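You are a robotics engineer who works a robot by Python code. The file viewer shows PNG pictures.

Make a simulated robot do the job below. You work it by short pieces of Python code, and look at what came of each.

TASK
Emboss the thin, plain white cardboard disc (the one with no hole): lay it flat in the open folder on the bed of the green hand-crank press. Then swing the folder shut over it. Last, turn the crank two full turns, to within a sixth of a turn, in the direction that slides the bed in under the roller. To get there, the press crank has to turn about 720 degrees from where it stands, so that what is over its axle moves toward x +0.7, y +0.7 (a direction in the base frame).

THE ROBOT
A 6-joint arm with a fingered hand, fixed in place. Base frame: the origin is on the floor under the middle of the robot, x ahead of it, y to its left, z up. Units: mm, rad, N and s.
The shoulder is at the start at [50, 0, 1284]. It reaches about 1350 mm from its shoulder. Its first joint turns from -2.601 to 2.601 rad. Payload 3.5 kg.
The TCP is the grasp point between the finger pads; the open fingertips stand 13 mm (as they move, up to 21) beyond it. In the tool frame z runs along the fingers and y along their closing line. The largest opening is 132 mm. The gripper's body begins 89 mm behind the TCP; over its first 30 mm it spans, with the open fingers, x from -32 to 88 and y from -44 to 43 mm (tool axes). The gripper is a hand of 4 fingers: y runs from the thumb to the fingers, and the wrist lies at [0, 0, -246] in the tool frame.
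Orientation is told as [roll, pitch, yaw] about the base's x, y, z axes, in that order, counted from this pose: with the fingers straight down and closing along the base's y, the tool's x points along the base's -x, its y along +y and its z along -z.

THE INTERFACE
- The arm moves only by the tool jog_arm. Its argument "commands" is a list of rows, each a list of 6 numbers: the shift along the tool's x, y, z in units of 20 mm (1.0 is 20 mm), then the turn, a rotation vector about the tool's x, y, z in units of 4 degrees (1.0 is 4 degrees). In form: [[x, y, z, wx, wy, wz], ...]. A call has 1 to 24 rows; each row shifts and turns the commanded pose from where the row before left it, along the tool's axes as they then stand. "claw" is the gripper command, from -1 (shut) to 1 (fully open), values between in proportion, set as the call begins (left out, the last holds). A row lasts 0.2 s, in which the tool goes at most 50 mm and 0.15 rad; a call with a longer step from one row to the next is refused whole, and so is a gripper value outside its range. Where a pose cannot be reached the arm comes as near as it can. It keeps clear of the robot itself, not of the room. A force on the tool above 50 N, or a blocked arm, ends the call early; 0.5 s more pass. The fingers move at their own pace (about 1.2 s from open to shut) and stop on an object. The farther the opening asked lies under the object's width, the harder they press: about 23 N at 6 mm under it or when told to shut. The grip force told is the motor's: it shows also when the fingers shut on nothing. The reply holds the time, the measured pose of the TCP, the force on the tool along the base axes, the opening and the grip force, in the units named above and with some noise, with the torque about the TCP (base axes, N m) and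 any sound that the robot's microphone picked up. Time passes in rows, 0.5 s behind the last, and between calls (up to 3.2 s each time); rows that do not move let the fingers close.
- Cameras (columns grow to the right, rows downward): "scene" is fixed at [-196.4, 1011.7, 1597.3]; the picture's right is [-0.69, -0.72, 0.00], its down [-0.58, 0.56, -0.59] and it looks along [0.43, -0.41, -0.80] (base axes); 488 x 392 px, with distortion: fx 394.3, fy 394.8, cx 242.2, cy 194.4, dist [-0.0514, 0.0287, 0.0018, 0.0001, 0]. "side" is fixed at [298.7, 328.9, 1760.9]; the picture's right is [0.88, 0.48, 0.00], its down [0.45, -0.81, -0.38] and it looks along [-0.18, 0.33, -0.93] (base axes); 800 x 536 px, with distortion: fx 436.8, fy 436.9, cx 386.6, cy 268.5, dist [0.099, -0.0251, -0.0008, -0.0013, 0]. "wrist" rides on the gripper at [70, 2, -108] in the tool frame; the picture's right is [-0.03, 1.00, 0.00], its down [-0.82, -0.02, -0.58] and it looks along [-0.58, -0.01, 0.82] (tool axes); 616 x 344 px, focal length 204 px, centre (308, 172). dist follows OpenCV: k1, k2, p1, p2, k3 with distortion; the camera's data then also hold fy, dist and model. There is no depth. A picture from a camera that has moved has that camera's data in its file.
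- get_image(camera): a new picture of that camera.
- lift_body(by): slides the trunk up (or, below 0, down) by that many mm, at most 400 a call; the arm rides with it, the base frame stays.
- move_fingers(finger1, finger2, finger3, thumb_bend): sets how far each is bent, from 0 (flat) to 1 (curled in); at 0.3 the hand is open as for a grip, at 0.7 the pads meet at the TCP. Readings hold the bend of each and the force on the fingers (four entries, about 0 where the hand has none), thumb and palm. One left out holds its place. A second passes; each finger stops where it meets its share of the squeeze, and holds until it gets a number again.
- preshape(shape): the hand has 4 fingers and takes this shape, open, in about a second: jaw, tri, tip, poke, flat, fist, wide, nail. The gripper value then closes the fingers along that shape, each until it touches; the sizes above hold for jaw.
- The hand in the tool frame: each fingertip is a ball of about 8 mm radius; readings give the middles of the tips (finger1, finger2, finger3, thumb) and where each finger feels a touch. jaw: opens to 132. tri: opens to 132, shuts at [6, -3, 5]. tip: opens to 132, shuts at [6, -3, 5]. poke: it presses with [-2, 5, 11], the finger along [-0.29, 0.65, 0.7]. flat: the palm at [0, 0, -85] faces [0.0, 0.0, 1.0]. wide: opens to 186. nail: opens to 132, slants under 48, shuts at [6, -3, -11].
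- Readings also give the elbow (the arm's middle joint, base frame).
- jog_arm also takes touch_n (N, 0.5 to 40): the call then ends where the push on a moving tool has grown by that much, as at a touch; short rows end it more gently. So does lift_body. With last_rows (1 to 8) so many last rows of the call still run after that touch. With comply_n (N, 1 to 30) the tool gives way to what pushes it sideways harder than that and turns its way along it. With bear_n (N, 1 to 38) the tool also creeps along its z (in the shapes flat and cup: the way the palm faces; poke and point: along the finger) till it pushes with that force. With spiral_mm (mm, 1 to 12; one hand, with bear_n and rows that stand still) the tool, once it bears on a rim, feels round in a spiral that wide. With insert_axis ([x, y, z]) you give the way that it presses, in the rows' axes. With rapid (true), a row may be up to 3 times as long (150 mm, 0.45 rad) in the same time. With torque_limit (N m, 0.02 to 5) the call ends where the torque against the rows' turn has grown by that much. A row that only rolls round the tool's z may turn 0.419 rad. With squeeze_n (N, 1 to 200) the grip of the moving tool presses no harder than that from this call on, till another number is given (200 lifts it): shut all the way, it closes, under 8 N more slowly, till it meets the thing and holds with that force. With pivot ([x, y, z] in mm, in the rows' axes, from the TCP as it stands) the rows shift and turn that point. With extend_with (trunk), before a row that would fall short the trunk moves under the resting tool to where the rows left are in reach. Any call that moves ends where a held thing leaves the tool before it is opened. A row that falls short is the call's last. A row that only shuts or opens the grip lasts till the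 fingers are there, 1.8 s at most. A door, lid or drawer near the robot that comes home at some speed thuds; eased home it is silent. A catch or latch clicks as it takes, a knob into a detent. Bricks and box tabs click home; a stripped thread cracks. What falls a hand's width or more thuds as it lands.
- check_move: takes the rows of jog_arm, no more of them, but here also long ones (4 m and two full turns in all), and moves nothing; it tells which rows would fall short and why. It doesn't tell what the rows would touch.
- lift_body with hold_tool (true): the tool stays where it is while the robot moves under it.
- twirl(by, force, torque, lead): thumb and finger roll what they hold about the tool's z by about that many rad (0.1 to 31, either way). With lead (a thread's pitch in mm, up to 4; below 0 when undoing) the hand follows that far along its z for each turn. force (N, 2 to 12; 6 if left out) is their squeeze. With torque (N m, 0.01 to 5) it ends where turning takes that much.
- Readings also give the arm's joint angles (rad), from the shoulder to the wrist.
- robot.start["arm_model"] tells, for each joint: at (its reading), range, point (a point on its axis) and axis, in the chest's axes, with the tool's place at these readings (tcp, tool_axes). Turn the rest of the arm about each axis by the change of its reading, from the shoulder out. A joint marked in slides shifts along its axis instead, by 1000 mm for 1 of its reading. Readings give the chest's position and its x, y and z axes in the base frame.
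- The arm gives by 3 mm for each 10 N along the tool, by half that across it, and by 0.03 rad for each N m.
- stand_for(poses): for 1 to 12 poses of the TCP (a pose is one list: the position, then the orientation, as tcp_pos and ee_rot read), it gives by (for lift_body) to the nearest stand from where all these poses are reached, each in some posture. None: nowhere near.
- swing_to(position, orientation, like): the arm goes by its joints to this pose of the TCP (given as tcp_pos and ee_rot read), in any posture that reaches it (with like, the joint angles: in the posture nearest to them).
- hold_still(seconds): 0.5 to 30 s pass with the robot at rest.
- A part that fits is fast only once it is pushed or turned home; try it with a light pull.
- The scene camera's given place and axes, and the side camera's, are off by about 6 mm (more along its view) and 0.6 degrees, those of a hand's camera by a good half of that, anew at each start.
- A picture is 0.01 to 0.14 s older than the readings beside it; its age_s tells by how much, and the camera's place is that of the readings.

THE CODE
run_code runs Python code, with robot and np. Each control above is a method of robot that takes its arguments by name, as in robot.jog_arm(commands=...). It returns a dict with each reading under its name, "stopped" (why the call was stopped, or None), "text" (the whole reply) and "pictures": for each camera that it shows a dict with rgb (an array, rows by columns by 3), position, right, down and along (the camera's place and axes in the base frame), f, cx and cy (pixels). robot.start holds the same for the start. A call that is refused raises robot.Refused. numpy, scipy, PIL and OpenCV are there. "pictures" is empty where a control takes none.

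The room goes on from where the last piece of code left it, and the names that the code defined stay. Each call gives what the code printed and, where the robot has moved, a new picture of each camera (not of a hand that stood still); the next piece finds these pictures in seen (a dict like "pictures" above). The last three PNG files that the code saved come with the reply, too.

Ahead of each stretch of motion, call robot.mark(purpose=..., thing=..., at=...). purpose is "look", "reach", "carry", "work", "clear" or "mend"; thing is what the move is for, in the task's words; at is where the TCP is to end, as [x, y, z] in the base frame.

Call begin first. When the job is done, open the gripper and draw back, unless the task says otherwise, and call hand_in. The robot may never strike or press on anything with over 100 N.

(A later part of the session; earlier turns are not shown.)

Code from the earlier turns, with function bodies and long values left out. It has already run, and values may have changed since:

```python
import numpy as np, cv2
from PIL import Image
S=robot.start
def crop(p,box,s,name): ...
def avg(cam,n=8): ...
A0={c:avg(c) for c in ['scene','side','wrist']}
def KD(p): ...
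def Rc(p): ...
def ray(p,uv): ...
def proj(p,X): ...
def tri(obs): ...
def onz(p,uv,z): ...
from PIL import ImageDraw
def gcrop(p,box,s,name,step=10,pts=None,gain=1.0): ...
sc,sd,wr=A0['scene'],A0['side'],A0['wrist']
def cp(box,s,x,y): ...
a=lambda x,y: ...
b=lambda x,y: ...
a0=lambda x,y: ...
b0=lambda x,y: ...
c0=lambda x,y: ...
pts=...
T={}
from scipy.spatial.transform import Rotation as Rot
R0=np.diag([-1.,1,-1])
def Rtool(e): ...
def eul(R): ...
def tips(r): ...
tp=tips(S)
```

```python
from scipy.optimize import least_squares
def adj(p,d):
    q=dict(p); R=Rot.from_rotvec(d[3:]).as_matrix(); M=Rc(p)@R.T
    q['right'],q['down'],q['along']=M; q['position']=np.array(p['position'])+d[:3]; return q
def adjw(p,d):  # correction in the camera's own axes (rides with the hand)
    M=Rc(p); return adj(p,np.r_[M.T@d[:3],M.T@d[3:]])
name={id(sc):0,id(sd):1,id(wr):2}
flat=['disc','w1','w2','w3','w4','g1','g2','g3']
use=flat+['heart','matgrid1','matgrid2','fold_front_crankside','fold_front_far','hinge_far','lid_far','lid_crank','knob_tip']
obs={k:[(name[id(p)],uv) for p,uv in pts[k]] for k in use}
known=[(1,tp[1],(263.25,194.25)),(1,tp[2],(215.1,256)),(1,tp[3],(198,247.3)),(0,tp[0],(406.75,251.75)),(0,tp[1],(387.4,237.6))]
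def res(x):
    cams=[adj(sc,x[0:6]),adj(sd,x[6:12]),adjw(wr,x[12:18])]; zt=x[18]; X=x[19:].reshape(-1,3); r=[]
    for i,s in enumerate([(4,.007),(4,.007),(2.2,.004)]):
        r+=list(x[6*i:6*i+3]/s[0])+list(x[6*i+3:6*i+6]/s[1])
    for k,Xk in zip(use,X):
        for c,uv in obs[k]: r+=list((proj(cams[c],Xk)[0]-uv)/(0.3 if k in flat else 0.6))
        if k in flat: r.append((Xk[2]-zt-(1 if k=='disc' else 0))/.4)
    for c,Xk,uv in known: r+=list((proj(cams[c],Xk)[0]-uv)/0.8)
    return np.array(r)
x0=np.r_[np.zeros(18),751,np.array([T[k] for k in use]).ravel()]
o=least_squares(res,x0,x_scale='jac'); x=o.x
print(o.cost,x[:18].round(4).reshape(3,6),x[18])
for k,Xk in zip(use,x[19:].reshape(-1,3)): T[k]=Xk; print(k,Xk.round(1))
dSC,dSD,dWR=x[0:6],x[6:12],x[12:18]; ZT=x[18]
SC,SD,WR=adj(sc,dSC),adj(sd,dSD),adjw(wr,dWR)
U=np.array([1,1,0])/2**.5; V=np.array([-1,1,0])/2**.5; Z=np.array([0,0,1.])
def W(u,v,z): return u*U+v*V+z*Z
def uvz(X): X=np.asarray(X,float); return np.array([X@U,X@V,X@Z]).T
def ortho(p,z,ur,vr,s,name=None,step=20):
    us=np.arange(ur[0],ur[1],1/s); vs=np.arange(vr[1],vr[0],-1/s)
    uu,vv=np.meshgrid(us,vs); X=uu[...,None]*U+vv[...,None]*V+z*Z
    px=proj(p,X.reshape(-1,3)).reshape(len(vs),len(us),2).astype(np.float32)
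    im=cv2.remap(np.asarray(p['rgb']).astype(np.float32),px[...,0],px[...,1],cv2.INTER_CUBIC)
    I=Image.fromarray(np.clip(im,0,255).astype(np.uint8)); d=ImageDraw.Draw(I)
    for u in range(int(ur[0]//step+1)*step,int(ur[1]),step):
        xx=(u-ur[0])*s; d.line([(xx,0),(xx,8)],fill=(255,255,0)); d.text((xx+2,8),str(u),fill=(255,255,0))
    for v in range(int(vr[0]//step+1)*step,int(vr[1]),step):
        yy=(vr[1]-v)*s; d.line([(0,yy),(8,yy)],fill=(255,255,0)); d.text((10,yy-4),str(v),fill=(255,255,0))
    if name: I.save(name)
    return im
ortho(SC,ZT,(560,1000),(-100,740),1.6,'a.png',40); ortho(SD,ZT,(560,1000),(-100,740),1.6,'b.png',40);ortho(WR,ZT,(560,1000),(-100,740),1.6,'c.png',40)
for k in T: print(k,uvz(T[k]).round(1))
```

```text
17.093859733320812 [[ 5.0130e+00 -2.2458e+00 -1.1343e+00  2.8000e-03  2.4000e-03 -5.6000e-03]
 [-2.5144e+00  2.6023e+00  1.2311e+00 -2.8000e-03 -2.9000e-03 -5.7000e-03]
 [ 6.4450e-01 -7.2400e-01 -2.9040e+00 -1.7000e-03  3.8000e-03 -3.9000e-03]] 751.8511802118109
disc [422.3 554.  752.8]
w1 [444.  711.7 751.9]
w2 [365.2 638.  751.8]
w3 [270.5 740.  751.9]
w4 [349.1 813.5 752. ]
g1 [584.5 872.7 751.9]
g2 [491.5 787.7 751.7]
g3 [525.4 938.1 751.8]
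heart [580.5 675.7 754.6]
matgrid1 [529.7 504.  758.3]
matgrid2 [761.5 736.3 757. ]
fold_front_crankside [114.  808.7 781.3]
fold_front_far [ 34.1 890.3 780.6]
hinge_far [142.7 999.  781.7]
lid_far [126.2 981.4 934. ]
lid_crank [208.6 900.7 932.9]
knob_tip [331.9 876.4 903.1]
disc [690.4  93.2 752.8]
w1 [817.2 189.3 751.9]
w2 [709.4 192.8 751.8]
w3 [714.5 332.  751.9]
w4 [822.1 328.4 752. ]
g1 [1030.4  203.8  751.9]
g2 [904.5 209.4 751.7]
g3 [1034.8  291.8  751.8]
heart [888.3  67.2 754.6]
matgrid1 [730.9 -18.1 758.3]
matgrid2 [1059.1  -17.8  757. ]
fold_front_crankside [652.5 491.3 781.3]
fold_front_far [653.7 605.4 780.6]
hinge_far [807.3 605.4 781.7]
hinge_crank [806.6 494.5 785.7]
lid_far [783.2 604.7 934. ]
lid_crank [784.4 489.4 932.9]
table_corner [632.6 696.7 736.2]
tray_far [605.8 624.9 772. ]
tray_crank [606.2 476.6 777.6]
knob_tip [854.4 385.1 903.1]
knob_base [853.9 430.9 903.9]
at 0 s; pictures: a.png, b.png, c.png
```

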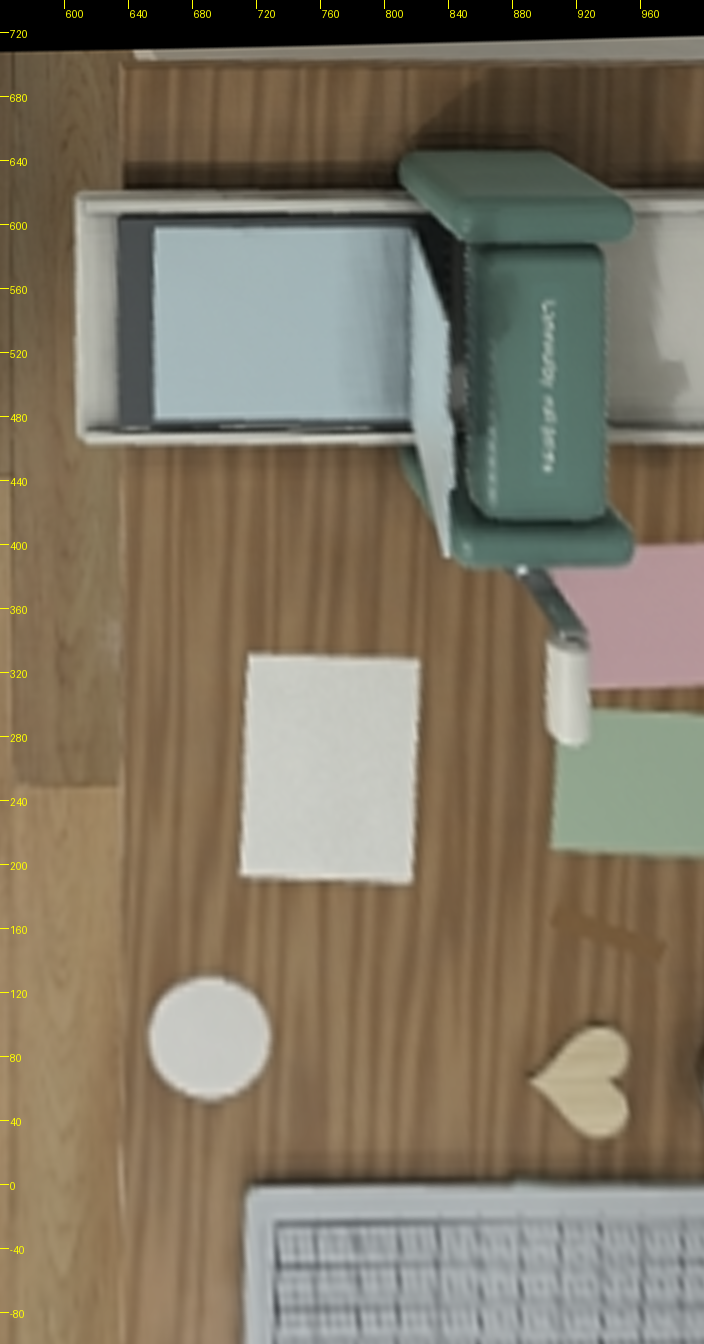

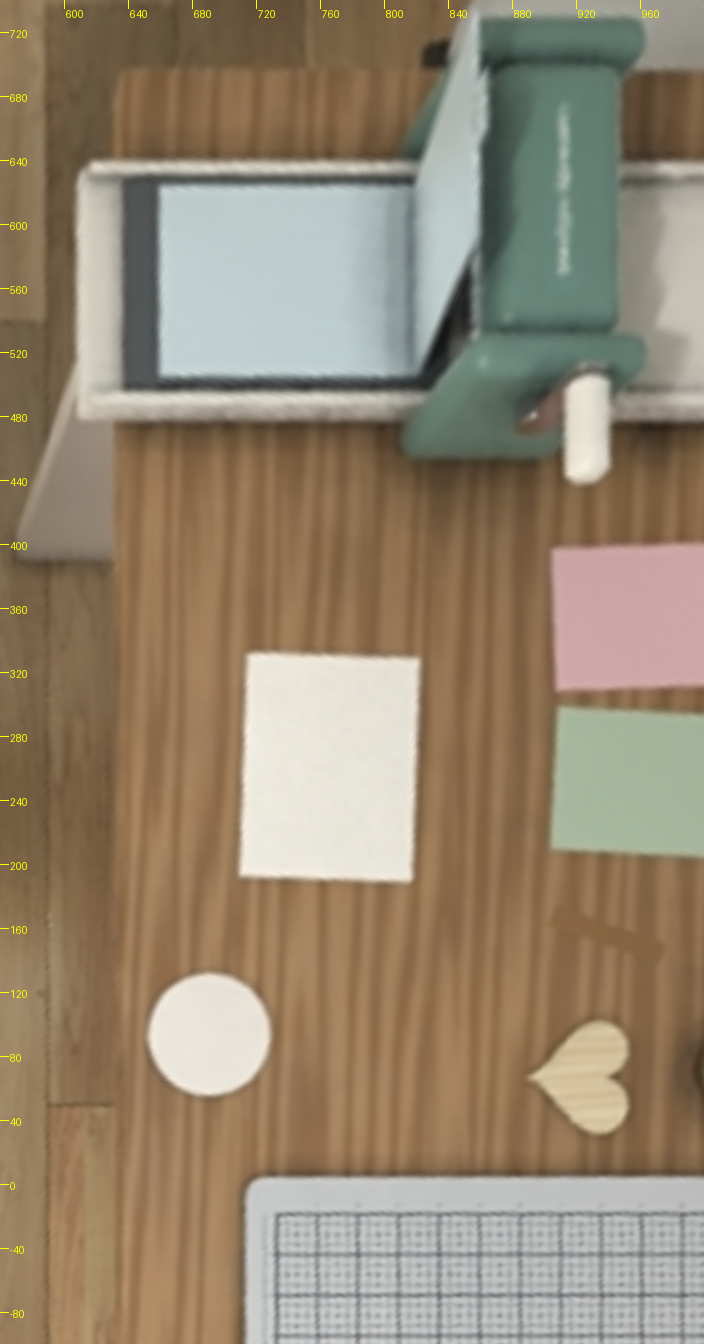

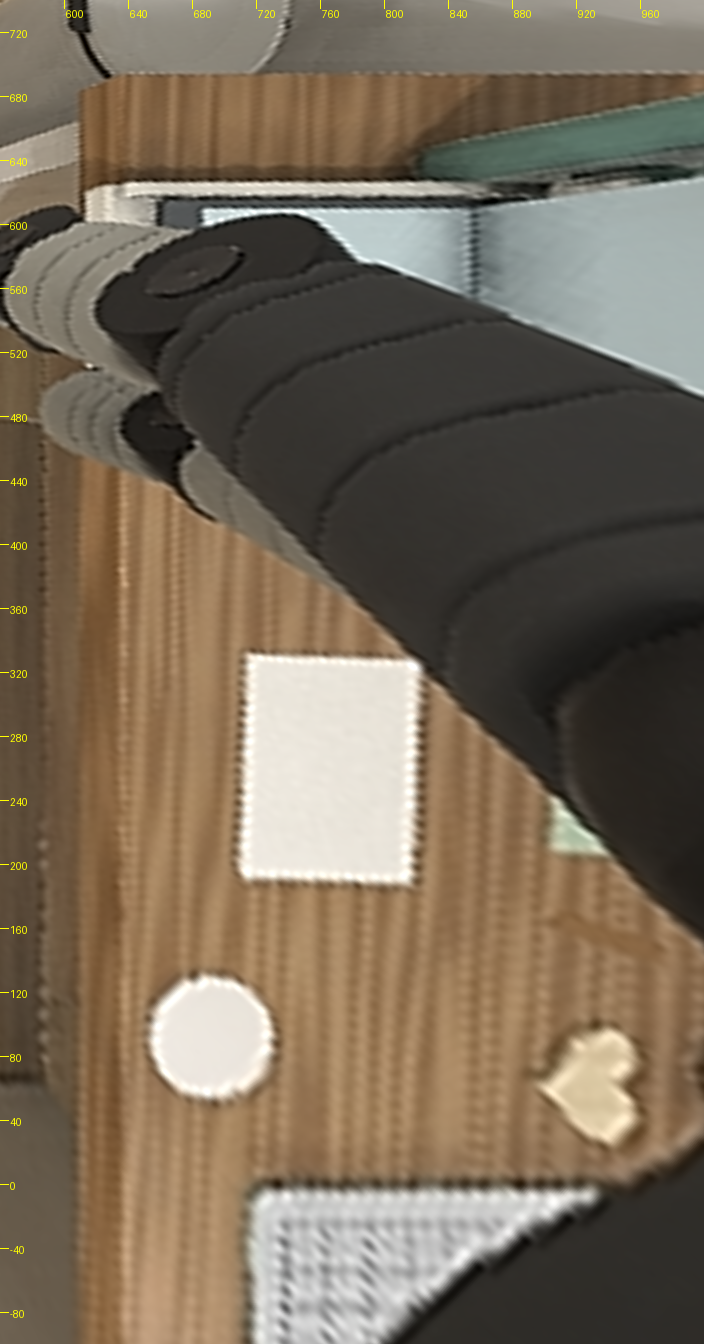

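```python
Rx=lambda a:Rot.from_rotvec([a,0,0]).as_matrix(); Ry=lambda a:Rot.from_rotvec([0,a,0]).as_matrix(); Rz=lambda a:Rot.from_rotvec([0,0,a]).as_matrix()
m=S['arm_model']; q=m['at']
Roff=(Rz(-q[0])@Rx(q[4])@Ry(-q[5])@Rx(q[6])).T@np.diag([-1.,1,-1]); print(Roff.round(3))
def ik(p,R):
    w=np.array(p)-246.3*R[:,2]; az=np.arctan2(w[1],w[0]-50); r=np.hypot(w[0]-50,w[1])
    M=Rz(az).T@R@Roff.T; a,b,c=Rot.from_matrix(M).as_euler('XYX')
    return dict(az=round(np.degrees(az),1),r=round(r,1),z=round(w[2],1),j4=round(np.degrees(a),1),j5=round(-np.degrees(b),1),j6=round(np.degrees(c),1))
def Rh(pitch,yaw=0,roll=0,s=-1):
    # fingers along +u, pitched down; yaw>0 turns them toward -v ; tool x = s*V
    p=np.radians(pitch); z=U*np.cos(p)-Z*np.sin(p); x=s*V; y=np.cross(z,x)
    return Rz(-np.radians(yaw))@np.c_[x,y,z]@Rz(np.radians(roll))
print(ik(S['tcp_pos'],Rtool(S['ee_rot'])))
for s in (-1,1):
    print('s',s)
    for nm,p,R in [('drag0',W(700,93,765),Rh(65,0,0,s)),('drag0b',W(700,93,765),Rh(65,10,0,s)),('drag1',W(655,270,765),Rh(65,10,0,s)),('mid',W(610,280,775),Rh(30,10,0,s)),('prepinch',W(600,285,753),Rh(0,10,0,s)),('pinch',W(617,279,753),Rh(0,10,0,s)),('place',W(730,548,830),Rh(55,0,0,s)),('lid',W(785,548,930),Rh(75,0,0,s)),('lid2',W(650,548,800),Rh(40,0,0,s)),('crank',W(854,400,903),Rh(90,0,0,s)),('crank2',W(924,400,840),Rh(90,0,0,s))]:
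        print(nm,ik(p,R))
c1=lambda x,y:cp((445,125),11,x,y); a1=lambda x,y:cp((60,190),7,x,y)
X,e=tri([(SC,a1(422,378)),(SD,c1(632,973))]); print('hub',uvz(X),e)
X,e=tri([(SC,a1(513,412)),(SD,c1(456,888))]); print('plate corner',uvz(X),e)
X,e=tri([(SC,a1(265,838)),(SD,c1(418,305))]); print('text L',uvz(X),e)
X,e=tri([(SC,a1(338,540)),(SD,c1(568,645))]); print('text end',uvz(X),e)
gcrop(WR,(200,180,420,300),6,'a.png',gain=1.2)
ortho(SD,ZT,(610,740),(30,160),7,'b.png',10); ortho(SC,ZT,(610,740),(30,160),7,'c.png',10)
```

```text
[[-0. -0.  1.]
 [ 1. -0.  0.]
 [ 0.  1.  0.]]
{'az': np.float64(109.7), 'r': np.float64(572.1), 'z': np.float64(1284.9), 'j4': np.float64(0.0), 'j5': np.float64(-90.1), 'j6': np.float64(19.8)}
s -1
drag0 {'az': np.float64(57.9), 'r': np.float64(575.1), 'z': np.float64(988.2), 'j4': np.float64(-5.9), 'j5': np.float64(-65.7), 'j6': np.float64(-165.8)}
drag0b {'az': np.float64(59.6), 'r': np.float64(580.9), 'z': np.float64(988.2), 'j4': np.float64(-11.0), 'j5': np.float64(-67.4), 'j6': np.float64(-153.2)}
drag1 {'az': np.float64(77.0), 'r': np.float64(609.9), 'z': np.float64(988.2), 'j4': np.float64(-17.3), 'j5': np.float64(-71.7), 'j6': np.float64(-135.2)}
mid {'az': np.float64(89.0), 'r': np.float64(507.1), 'z': np.float64(898.2), 'j4': np.float64(-54.5), 'j5': np.float64(-59.4), 'j6': np.float64(-109.9)}
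prepinch {'az': np.float64(93.4), 'r': np.float64(485.4), 'z': np.float64(753.0), 'j4': np.float64(-90.0), 'j5': np.float64(-58.4), 'j6': np.float64(-90.0)}
pinch {'az': np.float64(91.5), 'r': np.float64(492.5), 'z': np.float64(753.0), 'j4': np.float64(-90.0), 'j5': np.float64(-56.5), 'j6': np.float64(-90.0)}
place {'az': np.float64(91.5), 'r': np.float64(804.1), 'z': np.float64(1031.8), 'j4': np.float64(-26.9), 'j5': np.float64(-66.7), 'j6': np.float64(-127.8)}
lid {'az': np.float64(85.4), 'r': np.float64(900.4), 'z': np.float64(1167.9), 'j4': np.float64(-9.8), 'j5': np.float64(-78.6), 'j6': np.float64(-138.6)}
lid2 {'az': np.float64(98.9), 'r': np.float64(722.3), 'z': np.float64(958.3), 'j4': np.float64(-43.9), 'j5': np.float64(-63.1), 'j6': np.float64(-115.1)}
crank {'az': np.float64(73.0), 'r': np.float64(927.2), 'z': np.float64(1149.3), 'j4': np.float64(-0.0), 'j5': np.float64(-90.0), 'j6': np.float64(-152.0)}
crank2 {'az': np.float64(71.1), 'r': np.float64(989.6), 'z': np.float64(1086.3), 'j4': np.float64(-0.0), 'j5': np.float64(-90.0), 'j6': np.float64(-153.9)}
s 1
drag0 {'az': np.float64(57.9), 'r': np.float64(575.1), 'z': np.float64(988.2), 'j4': np.float64(-5.9), 'j5': np.float64(-65.7), 'j6': np.float64(14.2)}
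drag0b {'az': np.float64(59.6), 'r': np.float64(580.9), 'z': np.float64(988.2), 'j4': np.float64(-11.0), 'j5': np.float64(-67.4), 'j6': np.float64(26.8)}
drag1 {'az': np.float64(77.0), 'r': np.float64(609.9), 'z': np.float64(988.2), 'j4': np.float64(-17.3), 'j5': np.float64(-71.7), 'j6': np.float64(44.8)}
mid {'az': np.float64(89.0), 'r': np.float64(507.1), 'z': np.float64(898.2), 'j4': np.float64(-54.5), 'j5': np.float64(-59.4), 'j6': np.float64(70.1)}
prepinch {'az': np.float64(93.4), 'r': np.float64(485.4), 'z': np.float64(753.0), 'j4': np.float64(-90.0), 'j5': np.float64(-58.4), 'j6': np.float64(90.0)}
pinch {'az': np.float64(91.5), 'r': np.float64(492.5), 'z': np.float64(753.0), 'j4': np.float64(-90.0), 'j5': np.float64(-56.5), 'j6': np.float64(90.0)}
place {'az': np.float64(91.5), 'r': np.float64(804.1), 'z': np.float64(1031.8), 'j4': np.float64(-26.9), 'j5': np.float64(-66.8), 'j6': np.float64(52.2)}
lid {'az': np.float64(85.4), 'r': np.float64(900.4), 'z': np.float64(1167.9), 'j4': np.float64(-9.8), 'j5': np.float64(-78.6), 'j6': np.float64(41.4)}
lid2 {'az': np.float64(98.9), 'r': np.float64(722.3), 'z': np.float64(958.3), 'j4': np.float64(-43.9), 'j5': np.float64(-63.1), 'j6': np.float64(64.9)}
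crank {'az': np.float64(73.0), 'r': np.float64(927.2), 'z': np.float64(1149.3), 'j4': np.float64(0.0), 'j5': np.float64(-90.0), 'j6': np.float64(28.0)}
crank2 {'az': np.float64(71.1), 'r': np.float64(989.6), 'z': np.float64(1086.3), 'j4': np.float64(0.0), 'j5': np.float64(-90.0), 'j6': np.float64(26.1)}
hub [850.55186869 437.45092167 848.17159605] [0.2, 0.2]
plate corner [814.24316482 458.66165036 866.88001239] [0.0, 0.0]
text L [855.02252429 593.55359742 876.13482809] [0.4, 0.4]
text end [855.63579511 504.38990722 873.14432789] [0.1, 0.1]
at 0 s; pictures: a.png, b.png, c.png
```

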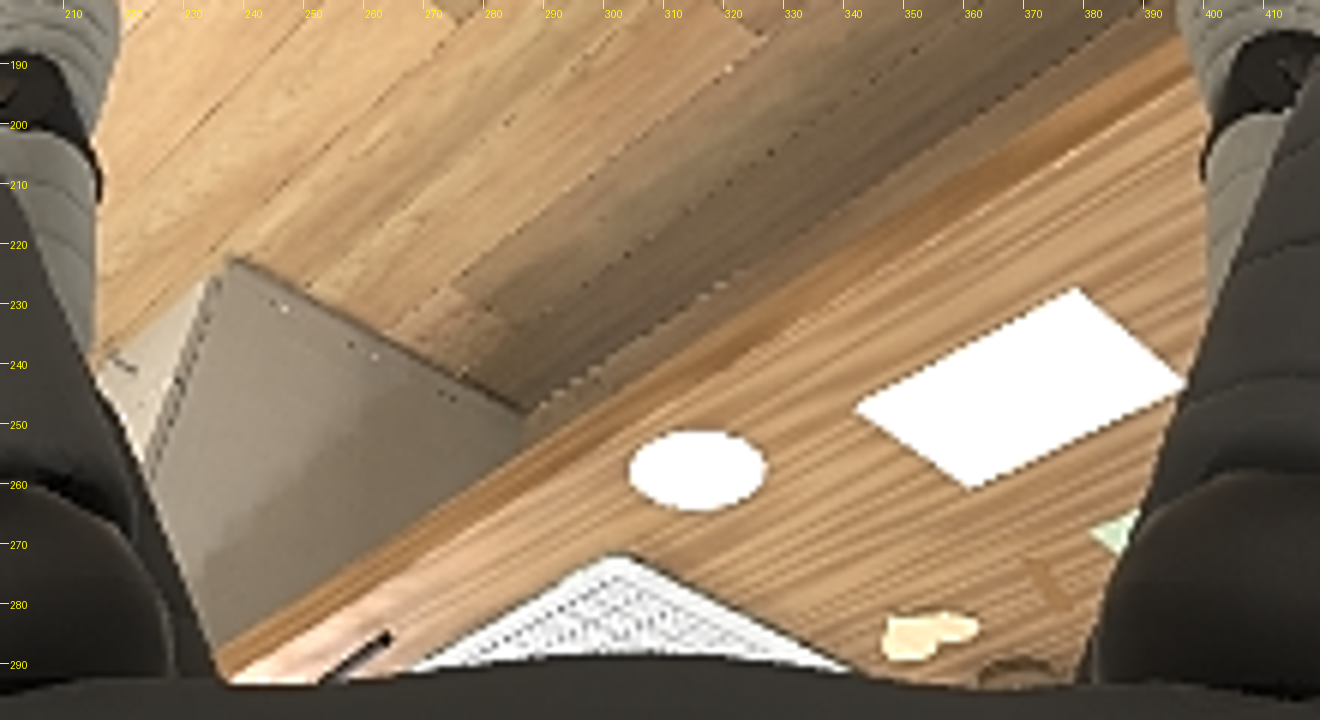

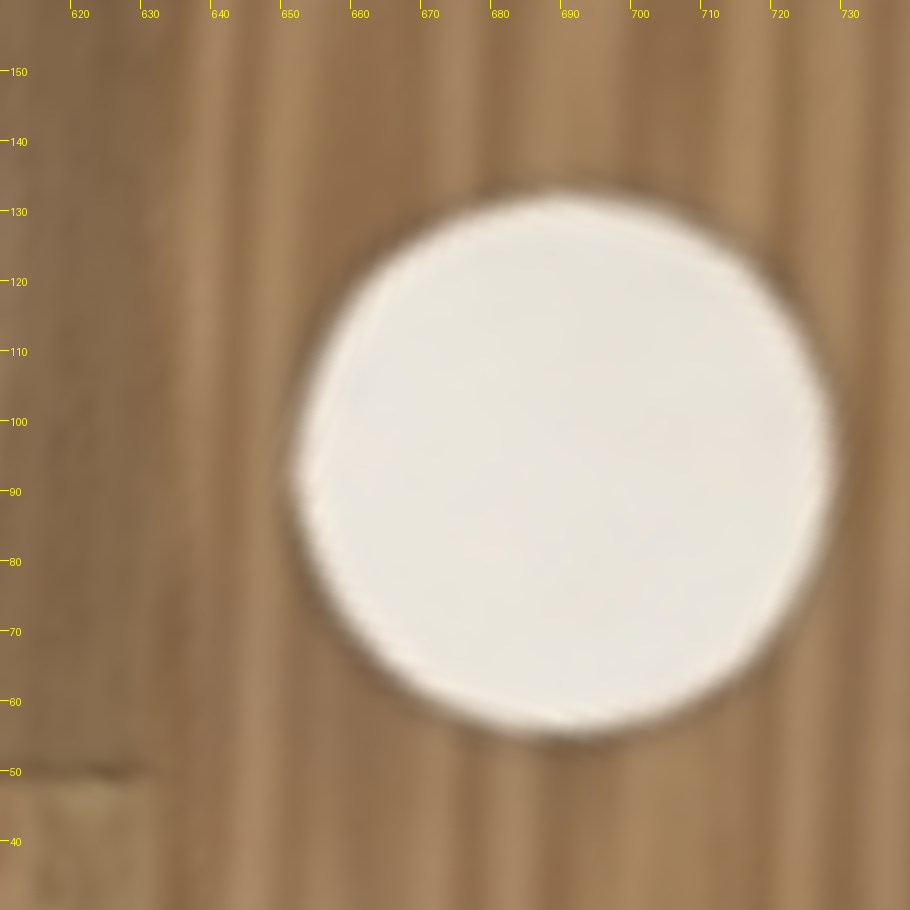

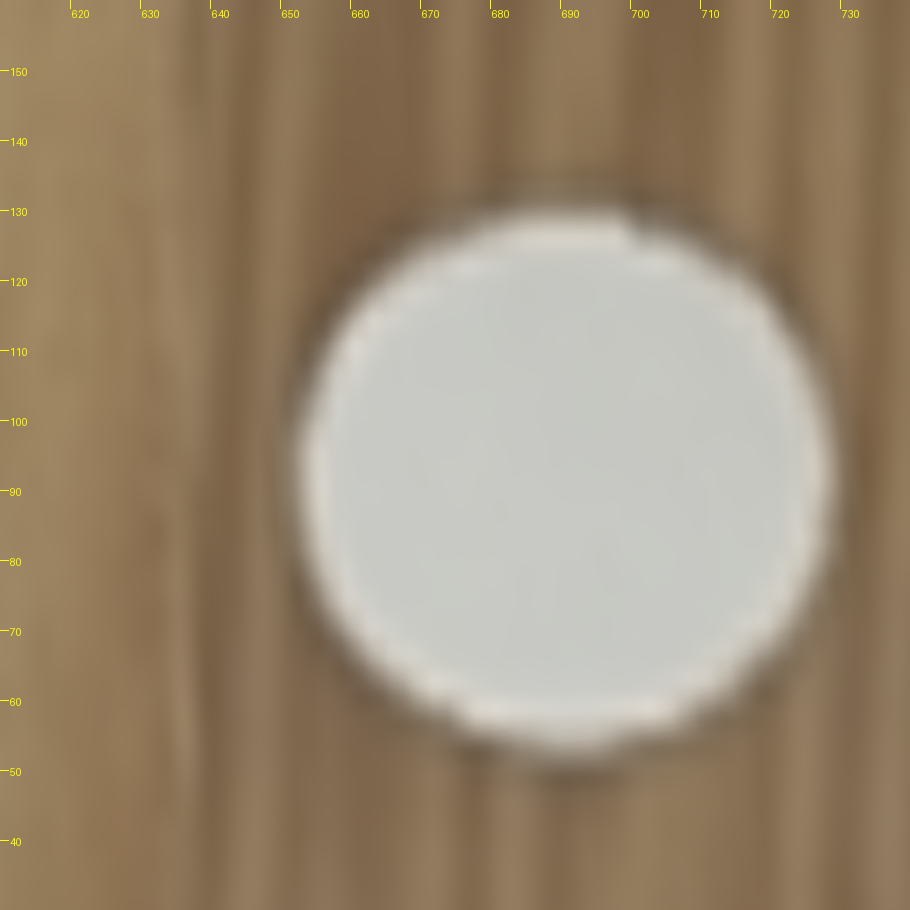

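```python
def ikq(p,R):
    w=np.array(p)-246.3*R[:,2]; az=np.arctan2(w[1],w[0]-50); r=np.hypot(w[0]-50,w[1])
    a,b,c=Rot.from_matrix(Rz(az).T@R@Roff.T).as_euler('XYX'); return np.array([az,r,w[2],a,b,c])
def fkq(q):
    R=Rz(q[0])@Rx(q[3])@Ry(q[4])@Rx(q[5])@Roff; w=np.array([50+q[1]*np.cos(q[0]),q[1]*np.sin(q[0]),q[2]]); return w+246.3*R[:,2],R
def pose(r): return np.array(r['tcp_pos'],float),Rtool(r['ee_rot'])
def rows(start,ps):
    p,R=start; out=[]
    for p2,R2 in ps:
        out.append(list(R.T@(p2-p)/20)+list(Rot.from_matrix(R.T@R2).as_rotvec()/np.radians(4))); p,R=p2,R2
    return [[float(x) for x in r] for r in out]
def lim(rw):
    a=np.array(rw); return 'max step %.1f mm %.3f rad, %d rows'%(20*np.linalg.norm(a[:,:3],axis=1).max(),np.radians(4)*np.linalg.norm(a[:,3:],axis=1).max(),len(a))
def ease(n,k=0.25):
    t=(np.arange(n)+.5)/n; v=np.minimum(1,np.minimum(t,1-t)/k); v=np.sin(v*np.pi/2); return np.cumsum(v)/v.sum()
def rep(r):
    p,R=pose(r); print('t',r['clock'],'stopped:',r['stopped'],'| uvz',uvz(p).round(1),'z-axis',uvz(R[:,2]).round(3),'x-axis',uvz(R[:,0]).round(3),'| F uvz',uvz(r['force']).round(1),'open',r['opening'],'grip',r['gripper_force'],'ff',r['finger forces'])
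    print(' tips tool',r['fingertips'],'\n tips uvz',uvz(tips(r)).round(1).tolist(), 'bend',r['bend'])
    for l in r['text'].split('\n'):
        if any(w in l.lower() for w in ['sound','heard','touch','short']): print(' ',l)
cur=S
Rd=Rh(60,10); tipmid=np.array([0,-74,5.])
pd=W(694,93,ZT+1.5+8+20)-Rd@tipmid
q0,q1=ikq(*pose(cur)),ikq(pd,Rd); print(q0,q1)
ps=[fkq(q0+(q1-q0)*s) for s in ease(22,.2)]
for p,R in ps: print(uvz(p).round(0),uvz(p+np.array(S['fingertips'])@R.T).round(0).tolist())
rw=rows(pose(cur),ps); print(lim(rw)); print(robot.check_move(commands=rw)['text'])
```

```text
[1.91507422e+00 5.72118547e+02 1.28489988e+03 3.38462302e-04
 1.57174098e+00 3.45274379e-01] [ 1.11483346e+00  4.98603615e+02  9.61983364e+02 -2.71901017e-01
  1.11760180e+00 -2.57457159e+00]
[ 284.  480. 1036.] [[322.0, 546.0, 1031.0], [348.0, 520.0, 1031.0], [246.0, 415.0, 1030.0], [220.0, 439.0, 1030.0]]
[ 297.  475. 1027.] [[332.0, 543.0, 1023.0], [359.0, 518.0, 1023.0], [263.0, 407.0, 1021.0], [236.0, 430.0, 1020.0]]
[ 317.  466. 1014.] [[346.0, 537.0, 1011.0], [375.0, 514.0, 1011.0], [289.0, 396.0, 1006.0], [260.0, 416.0, 1005.0]]
[341. 454. 998.] [[362.0, 528.0, 996.0], [393.0, 509.0, 997.0], [321.0, 381.0, 989.0], [290.0, 399.0, 988.0]]
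[366. 440. 981.] [[378.0, 516.0, 980.0], [411.0, 500.0, 982.0], [354.0, 366.0, 972.0], [321.0, 379.0, 970.0]]
[390. 425. 965.] [[393.0, 502.0, 964.0], [428.0, 490.0, 967.0], [387.0, 350.0, 956.0], [353.0, 360.0, 952.0]]
[413. 409. 949.] [[408.0, 486.0, 947.0], [444.0, 478.0, 951.0], [419.0, 334.0, 940.0], [384.0, 340.0, 935.0]]
[435. 392. 933.] [[422.0, 467.0, 930.0], [458.0, 464.0, 935.0], [450.0, 318.0, 926.0], [415.0, 320.0, 919.0]]
[457. 374. 917.] [[435.0, 447.0, 912.0], [471.0, 448.0, 919.0], [480.0, 302.0, 912.0], [445.0, 299.0, 905.0]]
[478. 354. 901.] [[448.0, 425.0, 893.0], [484.0, 430.0, 901.0], [508.0, 285.0, 899.0], [474.0, 279.0, 891.0]]
[497. 334. 886.] [[461.0, 400.0, 874.0], [495.0, 410.0, 884.0], [536.0, 269.0, 887.0], [503.0, 258.0, 878.0]]
[516. 313. 870.] [[473.0, 374.0, 855.0], [506.0, 388.0, 865.0], [561.0, 252.0, 876.0], [530.0, 238.0, 865.0]]
[534. 291. 855.] [[485.0, 346.0, 836.0], [516.0, 364.0, 847.0], [585.0, 236.0, 865.0], [556.0, 218.0, 854.0]]
[550. 268. 840.] [[496.0, 317.0, 817.0], [525.0, 338.0, 827.0], [607.0, 219.0, 854.0], [580.0, 198.0, 844.0]]
[566. 244. 826.] [[508.0, 286.0, 798.0], [534.0, 310.0, 808.0], [627.0, 202.0, 844.0], [603.0, 178.0, 834.0]]
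[580. 219. 811.] [[519.0, 253.0, 780.0], [542.0, 281.0, 789.0], [644.0, 186.0, 833.0], [624.0, 158.0, 824.0]]
[593. 194. 797.] [[530.0, 219.0, 762.0], [549.0, 250.0, 770.0], [660.0, 169.0, 822.0], [643.0, 139.0, 814.0]]
[605. 169. 782.] [[540.0, 185.0, 745.0], [556.0, 217.0, 751.0], [673.0, 152.0, 811.0], [659.0, 120.0, 805.0]]
[615. 144. 769.] [[550.0, 151.0, 729.0], [563.0, 185.0, 733.0], [684.0, 136.0, 800.0], [673.0, 102.0, 796.0]]
[623. 123. 758.] [[558.0, 122.0, 717.0], [568.0, 158.0, 719.0], [691.0, 123.0, 790.0], [683.0, 88.0, 788.0]]
[627. 109. 751.] [[563.0, 104.0, 710.0], [571.0, 140.0, 711.0], [695.0, 114.0, 784.0], [689.0, 79.0, 783.0]]
[628. 105. 749.] [[564.0, 97.0, 707.0], [572.0, 133.0, 708.0], [697.0, 111.0, 781.0], [691.0, 75.0, 781.0]]
max step 32.7 mm 0.126 rad, 22 rows
would fall short: row 1, 2, 3, 4, 5, 6, 7, 8, 9, 10, 11, 12, 13, 14, 15, 16, 17, 18, 19, 20, 21, 22 (row 1: the arm can't take that pose from this posture; short by 4.0 mm and 0.017 rad; no clear posture reaches the last pose from here; with extend_with the robot looks for a place from which the rows are in reach)
fingertips at the last pose, as now bent (base frame): [[331.0, 469.0, 707.0], [310.0, 499.0, 707.0], [415.0, 572.0, 781.0], [435.0, 543.0, 781.0]]
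at 0 s; pictures: scene, wrist, side
```

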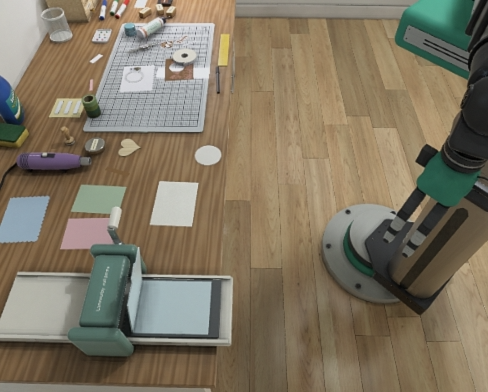

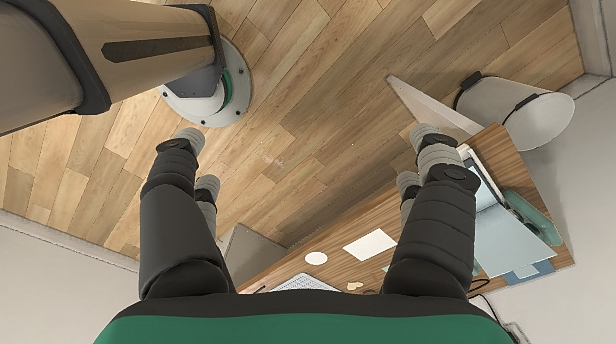

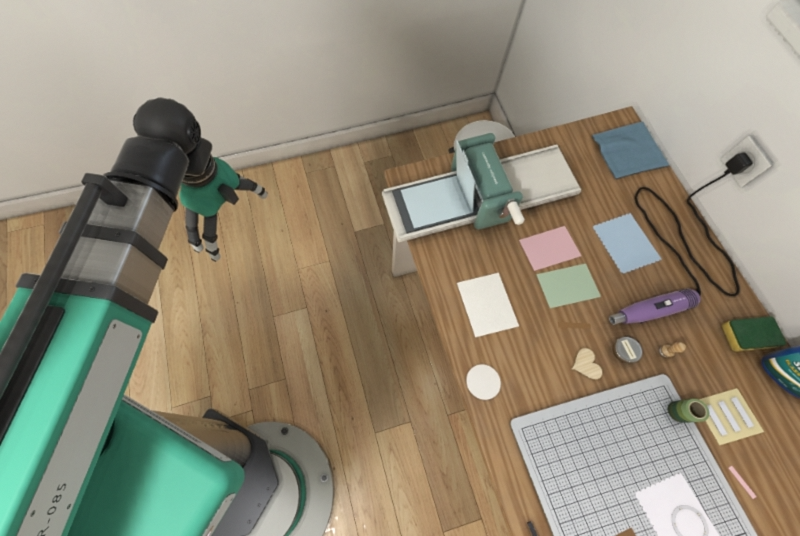

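```python
p0,Rs=pose(cur)
def chk(ps,st=None):
    t=robot.check_move(commands=rows(st or pose(cur),ps)); return t['text'].split('\n')[0]
for dz in (-2,-5,-10,-20,-30,-40,-60,-100,-300,10): print(dz,chk([(p0+dz*Z,Rs)]))
print('horiz',chk([(p0+50*U,Rs)]))
print('roll',chk([(p0,Rs@Rz(.3))]))
print('pitch',chk([(p0,Rs@Rx(.3))]))
print([list(np.round(r,3)) for r in rw[:2]])
def pe(p,R): return [float(x) for x in list(p)+list(eul(R))]
print(robot.stand_for(poses=[pe(pd,Rd)])['text'])
print(robot.stand_for(poses=[pe(W(617,279,753),Rh(0,10))])['text'])
print(robot.stand_for(poses=[pe(W(854,400,903),Rh(90)),pe(W(854,400,783),Rh(90))])['text'])
for dz in (20,40,60,80,100): print(dz,robot.stand_for(poses=[pe(W(854,400,903),Rh(90)),pe(W(854,400,903-dz),Rh(90))])['text'])
```

```text
-2 every row is in reach
-5 would fall short: row 1 (row 1: the arm can't take that pose from this posture; short by 5.0 mm and 0.0 rad; no clear posture reaches the last pose from here; with extend_with the robot looks for a place from which the rows are in reach)
-10 would fall short: row 1 (row 1: the arm can't take that pose from this posture; short by 10.0 mm and 0.0 rad; no clear posture reaches the last pose from here; with extend_with the robot looks for a place from which the rows are in reach)
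-20 would fall short: row 1 (row 1: the arm can't take that pose from this posture; short by 20.0 mm and 0.0 rad; no clear posture reaches the last pose from here; with extend_with the robot looks for a place from which the rows are in reach)
-30 would fall short: row 1 (row 1: the arm can't take that pose from this posture; short by 29.0 mm and 0.0 rad; no clear posture reaches the last pose from here; with extend_with the robot looks for a place from which the rows are in reach)
-40 would fall short: row 1 (row 1: the arm can't take that pose from this posture; short by 39.0 mm and 0.0 rad; no clear posture reaches the last pose from here; with extend_with the robot looks for a place from which the rows are in reach)
-60 would fall short: row 1 (row 1: the arm can't take that pose from this posture; short by 59.0 mm and 0.0 rad; no clear posture reaches the last pose from here; with extend_with the robot looks for a place from which the rows are in reach)
-100 would fall short: row 1 (row 1: the arm can't take that pose from this posture; short by 99.0 mm and 0.0 rad; the last pose is in reach with the trunk moved by -100.0 mm; with extend_with the robot looks for a place from which the rows are in reach)
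-300 would fall short: row 1 (row 1: the arm can't take that pose from this posture; short by 299.0 mm and 0.0 rad; the last pose is in reach with the trunk moved by -300.0 mm; with extend_with the robot looks for a place from which the rows are in reach)
10 would fall short: row 1 (row 1: the arm can't take that pose from this posture; short by 10.0 mm and 0.0 rad; no clear posture reaches the last pose from here; with extend_with the robot looks for a place from which the rows are in reach)
horiz every row is in reach
roll every row is in reach
pitch would fall short: row 1 (row 1: the arm can't take that pose from this posture; short by 2.0 mm and 0.157 rad; no clear posture reaches the last pose from here; it does with the tool turned by [0.262, 0.0, 0.0] rad about the base axes; with extend_with the robot looks for a place from which the rows are in reach)
[[np.float64(-0.227), np.float64(0.1), np.float64(0.152), np.float64(-0.07), np.float64(-0.015), np.float64(-0.286)], [np.float64(-0.663), np.float64(0.261), np.float64(0.437), np.float64(-0.198), np.float64(-0.057), np.float64(-0.824)]]
by: None
by: None
by: None
20 by: None
40 by: None
60 by: None
80 by: None
100 by: None
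at 0 s; pictures: scene, wrist, side
```

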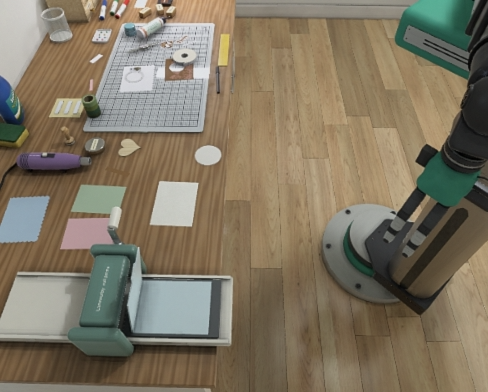

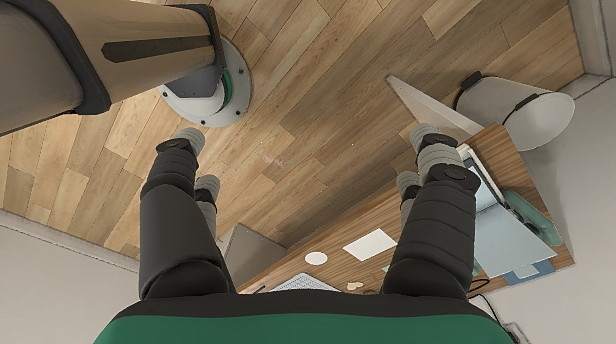

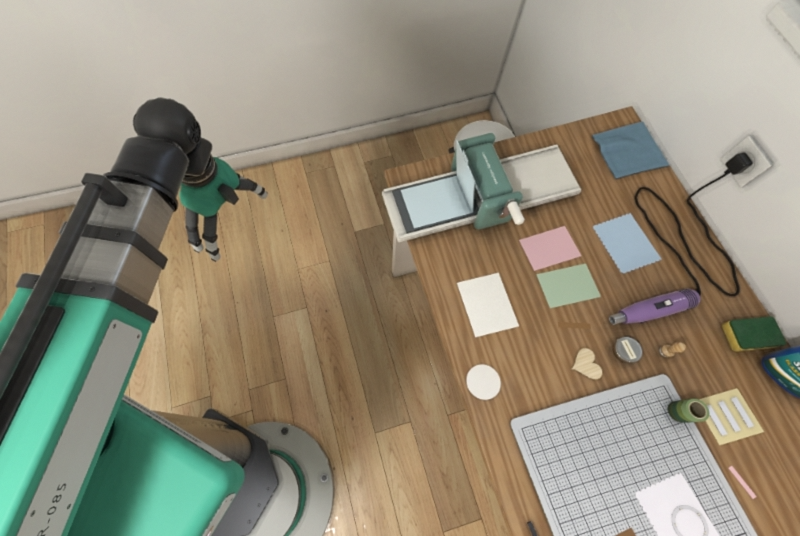

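```python
robot.mark(purpose="reach",thing="white cardboard disc",at=[float(x) for x in pd])
cur=robot.jog_arm(commands=rw,claw=1)
print(cur['text']); rep(cur); print(uvz(pd))
```

```text
clock: 0.5
tcp_pos: [-141.1, 539.2, 1038.6]
ee_rot: [0.0, 0.0, 0.009]
force: [0.5, -0.8, 0.0]
wrist_torque: [0.02, -0.01, 0.01]
opening: 132.0
gripper_force: 0.0
shape: jaw
bend: [0.3, 0.3, 0.3, 0.3]
finger forces: [0.0, 0.1, 0.0, 0.0, 0.0, 0.0]
fingertips: [[18.3, 74.3, 4.8], [-18.5, 73.1, 5.3], [-17.7, -73.5, 4.9], [17.9, -73.9, 5.3]]
joint angles: [-1.913, 0.0, 0.045, 0.045, 0.0, -1.571, 0.333]
elbow: [-105.0, 442.0, 1283.3]
out of reach, approached as far as the arm can: row 1 (row 1: the arm can't take that pose from this posture; short by 4.0 mm and 0.017 rad)
joints allow a turn about the tool's z of: [2.618, -3.316]
trunk travel left (down, up): [-949.0, 21.0]
chest position: [-0.0, -0.3, 1285.2]
chest axes: [[1.0, 0.0, -0.0001], [0.0, 1.0, 0.0], [0.0001, 0.0, 1.0]]
t 0.5 stopped: None | uvz [ 281.5  481.  1038.6] z-axis [ 0.  0. -1.] x-axis [-0.713  0.701  0.   ] | F uvz [-0.2 -0.9  0. ] open 132.0 grip 0.0 ff [0.0, 0.1, 0.0, 0.0, 0.0, 0.0]
 tips tool [[18.3, 74.3, 4.8], [-18.5, 73.1, 5.3], [-17.7, -73.5, 4.9], [17.9, -73.9, 5.3]] 
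 tips uvz [[320.5, 546.9, 1033.8], [345.9, 520.2, 1033.3], [242.6, 416.2, 1033.7], [216.9, 440.9, 1033.3]] bend [0.3, 0.3, 0.3, 0.3]
  out of reach, approached as far as the arm can: row 1 (row 1: the arm can't take that pose from this posture; short by 4.0 mm and 0.017 rad)
[628.42570925 104.5625167  748.68130723]
at 0 s; pictures: scene, wrist, side
```

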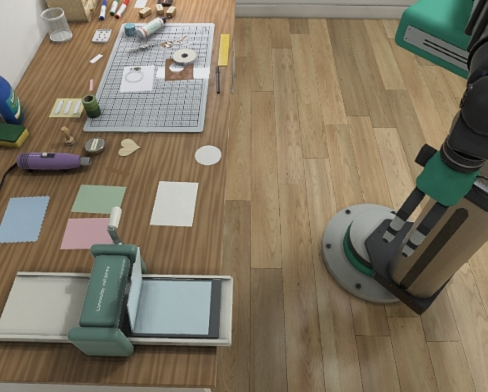

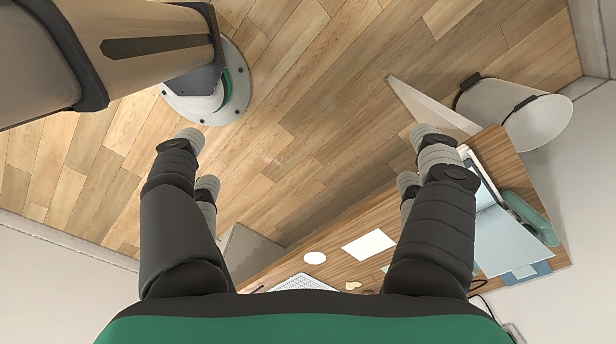

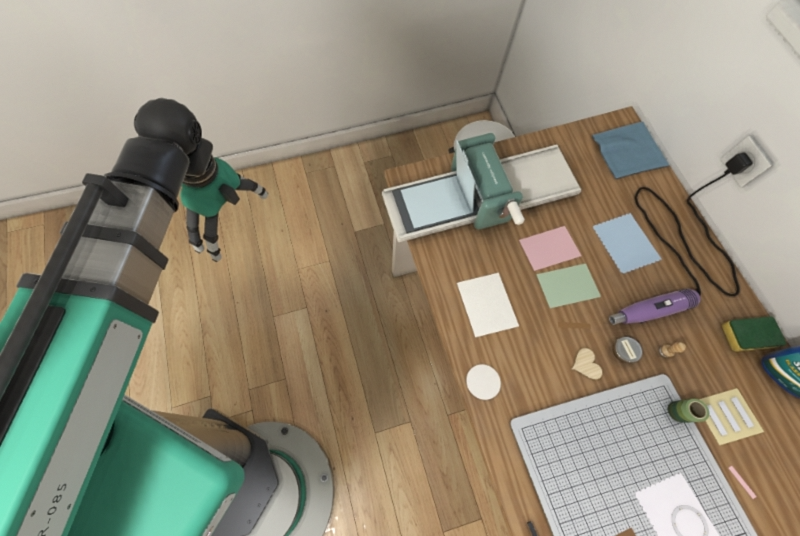

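```python
q0=ikq(*pose(cur)); q1=ikq(pd,Rd); zw_target=q1[2]; q1[2]=q0[2]
ps=[fkq(q0+(q1-q0)*s) for s in ease(21,.18)]
rw=rows(pose(cur),ps); print(lim(rw)); t=robot.check_move(commands=rw)['text']; print(t)
if t.startswith('every row'):
    robot.mark(purpose="reach",thing="white cardboard disc",at=[float(x) for x in pd])
    cur=robot.jog_arm(commands=rw,claw=1); rep(cur); print(ikq(*pose(cur)),q1)
    p,R=pose(cur)
    if np.linalg.norm(p-ps[-1][0])<6:
        cur=robot.lift_body(by=float(pd[2]-p[2])); rep(cur)
```

```text
max step 29.2 mm 0.129 rad, 21 rows
would fall short: row 16, 19 (row 16: the arm can't take that pose from this posture; short by 20.0 mm and 0.087 rad; another posture of the arm reaches the last pose; with extend_with the robot looks for a place from which the rows are in reach)
fingertips at the last pose, as now bent (base frame): [[331.0, 469.0, 1030.0], [310.0, 499.0, 1030.0], [415.0, 572.0, 1104.0], [436.0, 543.0, 1104.0]]
at 0 s; pictures: scene, wrist, side
```

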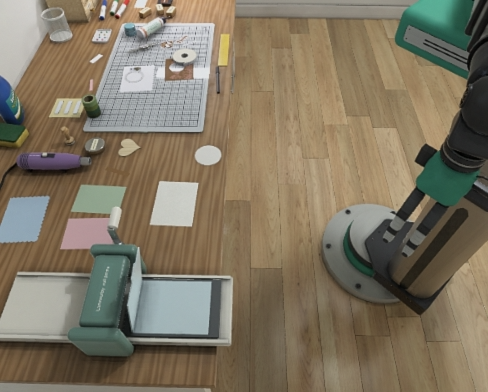

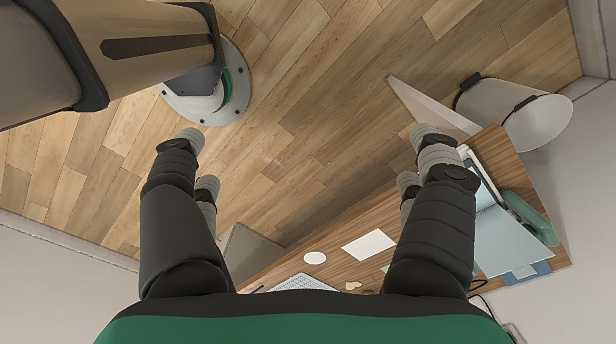

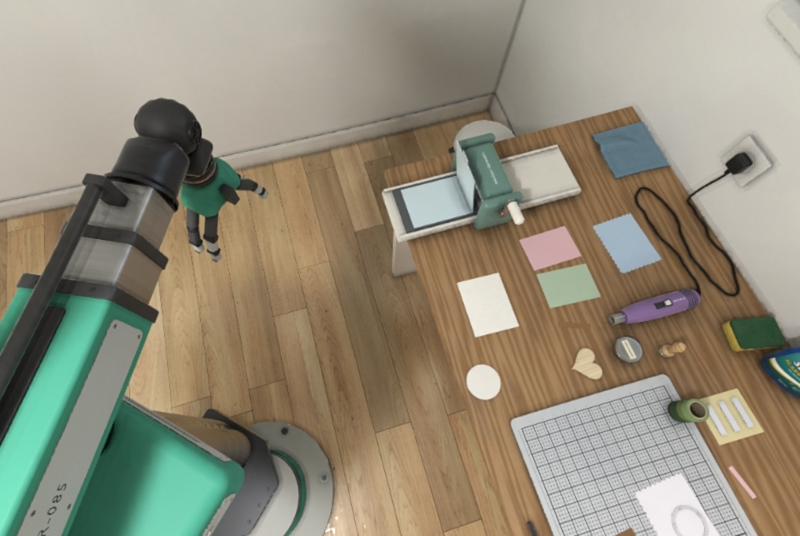

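```python
print(q0,q1)
for n in (20,21,22,24):
  for dz in (-1,-.5,0,.5,1):
    qa=q0.copy(); qb=q1.copy(); qa[2]+=dz; qb[2]+=dz
    ps=[fkq(qa+(qb-qa)*s) for s in ease(n,.18)]
    print(n,dz,chk(ps)[:150])
```

```text
[ 1.91139797e+00  5.72062802e+02  1.28490000e+03 -4.62151650e-08
  1.57080000e+00  3.31597968e-01] [ 1.11483346e+00  4.98603615e+02  1.28490000e+03 -2.71901017e-01
  1.11760180e+00 -2.57457159e+00]
20 -1 every row is in reach
20 -0.5 every row is in reach
20 0 would fall short: row 16, 20 (row 16: the arm can't take that pose from this posture; short by 11.0 mm and 0.052 rad; another posture of the arm reach
20 0.5 would fall short: row 16, 18 (row 16: the arm can't take that pose from this posture; short by 21.0 mm and 0.087 rad; another posture of the arm reach
20 1 would fall short: row 14, 20 (row 14: the arm can't take that pose from this posture; short by 11.0 mm and 0.052 rad; another posture of the arm reach
21 -1 every row is in reach
21 -0.5 every row is in reach
21 0 would fall short: row 16, 19 (row 16: the arm can't take that pose from this posture; short by 20.0 mm and 0.087 rad; another posture of the arm reach
21 0.5 would fall short: row 16, 18, 20 (row 16: the arm can't take that pose from this posture; short by 30.0 mm and 0.122 rad; another posture of the arm r
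21 1 would fall short: row 14, 18, 20 (row 14: the arm can't take that pose from this posture; short by 20.0 mm and 0.087 rad; another posture of the arm r
22 -1 every row is in reach
22 -0.5 every row is in reach
22 0 would fall short: row 16, 20 (row 16: the arm can't take that pose from this posture; short by 10.0 mm and 0.035 rad; another posture of the arm reach
22 0.5 would fall short: row 16, 19, 20 (row 16: the arm can't take that pose from this posture; short by 19.0 mm and 0.087 rad; another posture of the arm r
22 1 would fall short: row 14, 20 (row 14: the arm can't take that pose from this posture; short by 10.0 mm and 0.035 rad; another posture of the arm reach
24 -1 every row is in reach
24 -0.5 every row is in reach
24 0 every row is in reach
24 0.5 would fall short: row 16, 19, 22 (row 16: the arm can't take that pose from this posture; short by 18.0 mm and 0.07 rad; another posture of the arm re
24 1 would fall short: row 14, 20 (row 14: the arm can't take that pose from this posture; short by 9.0 mm and 0.035 rad; another posture of the arm reache
at 0 s; pictures: scene, wrist, side
```

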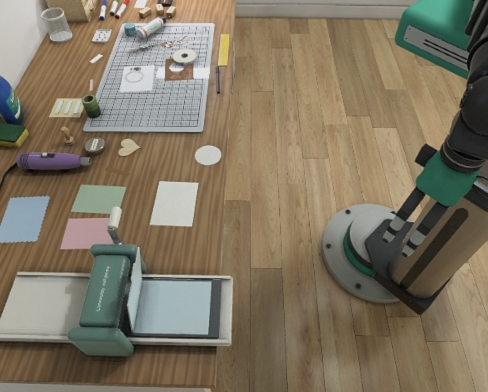

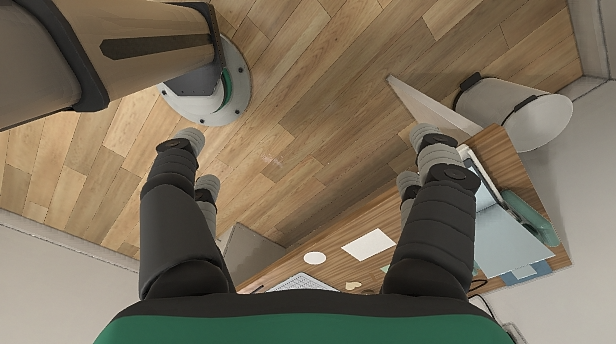

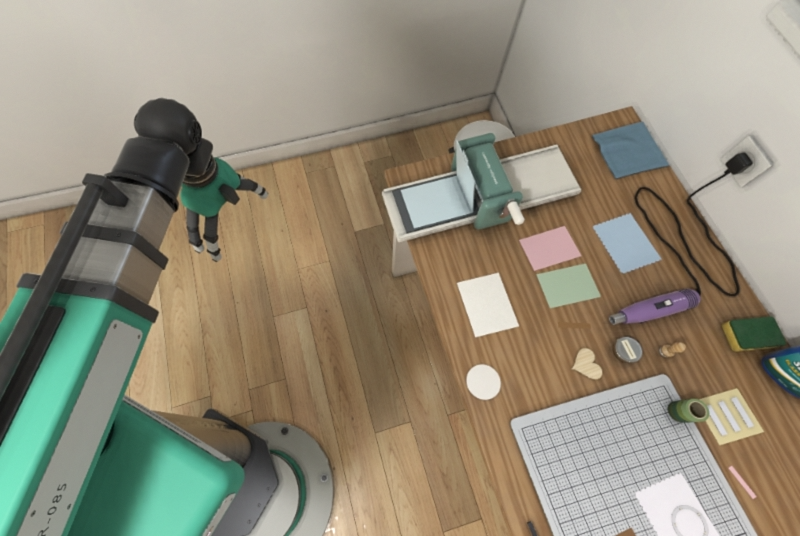

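```python
def okk(ps,st=None): return chk(ps,st).startswith('every row')
base=[fkq(q0+(q1-q0)*s) for s in ease(21,.18)]; ss=ease(21,.18)
for c in (-2,-1,0,1):
    print(c,[(g,int(okk([(p+(c+g*s)*Z,R) for (p,R),s in zip(base,ss)]))) for g in (-6,-5,-4,-3,-2,-1,0,1,2)])
```

```text
-2 [(-6, 0), (-5, 0), (-4, 0), (-3, 0), (-2, 0), (-1, 0), (0, 0), (1, 0), (2, 0)]
-1 [(-6, 0), (-5, 0), (-4, 0), (-3, 0), (-2, 0), (-1, 1), (0, 1), (1, 1), (2, 0)]
0 [(-6, 0), (-5, 0), (-4, 1), (-3, 1), (-2, 1), (-1, 1), (0, 0), (1, 0), (2, 0)]
1 [(-6, 0), (-5, 0), (-4, 1), (-3, 1), (-2, 1), (-1, 0), (0, 0), (1, 0), (2, 0)]
at 0 s; pictures: scene, wrist, side
```

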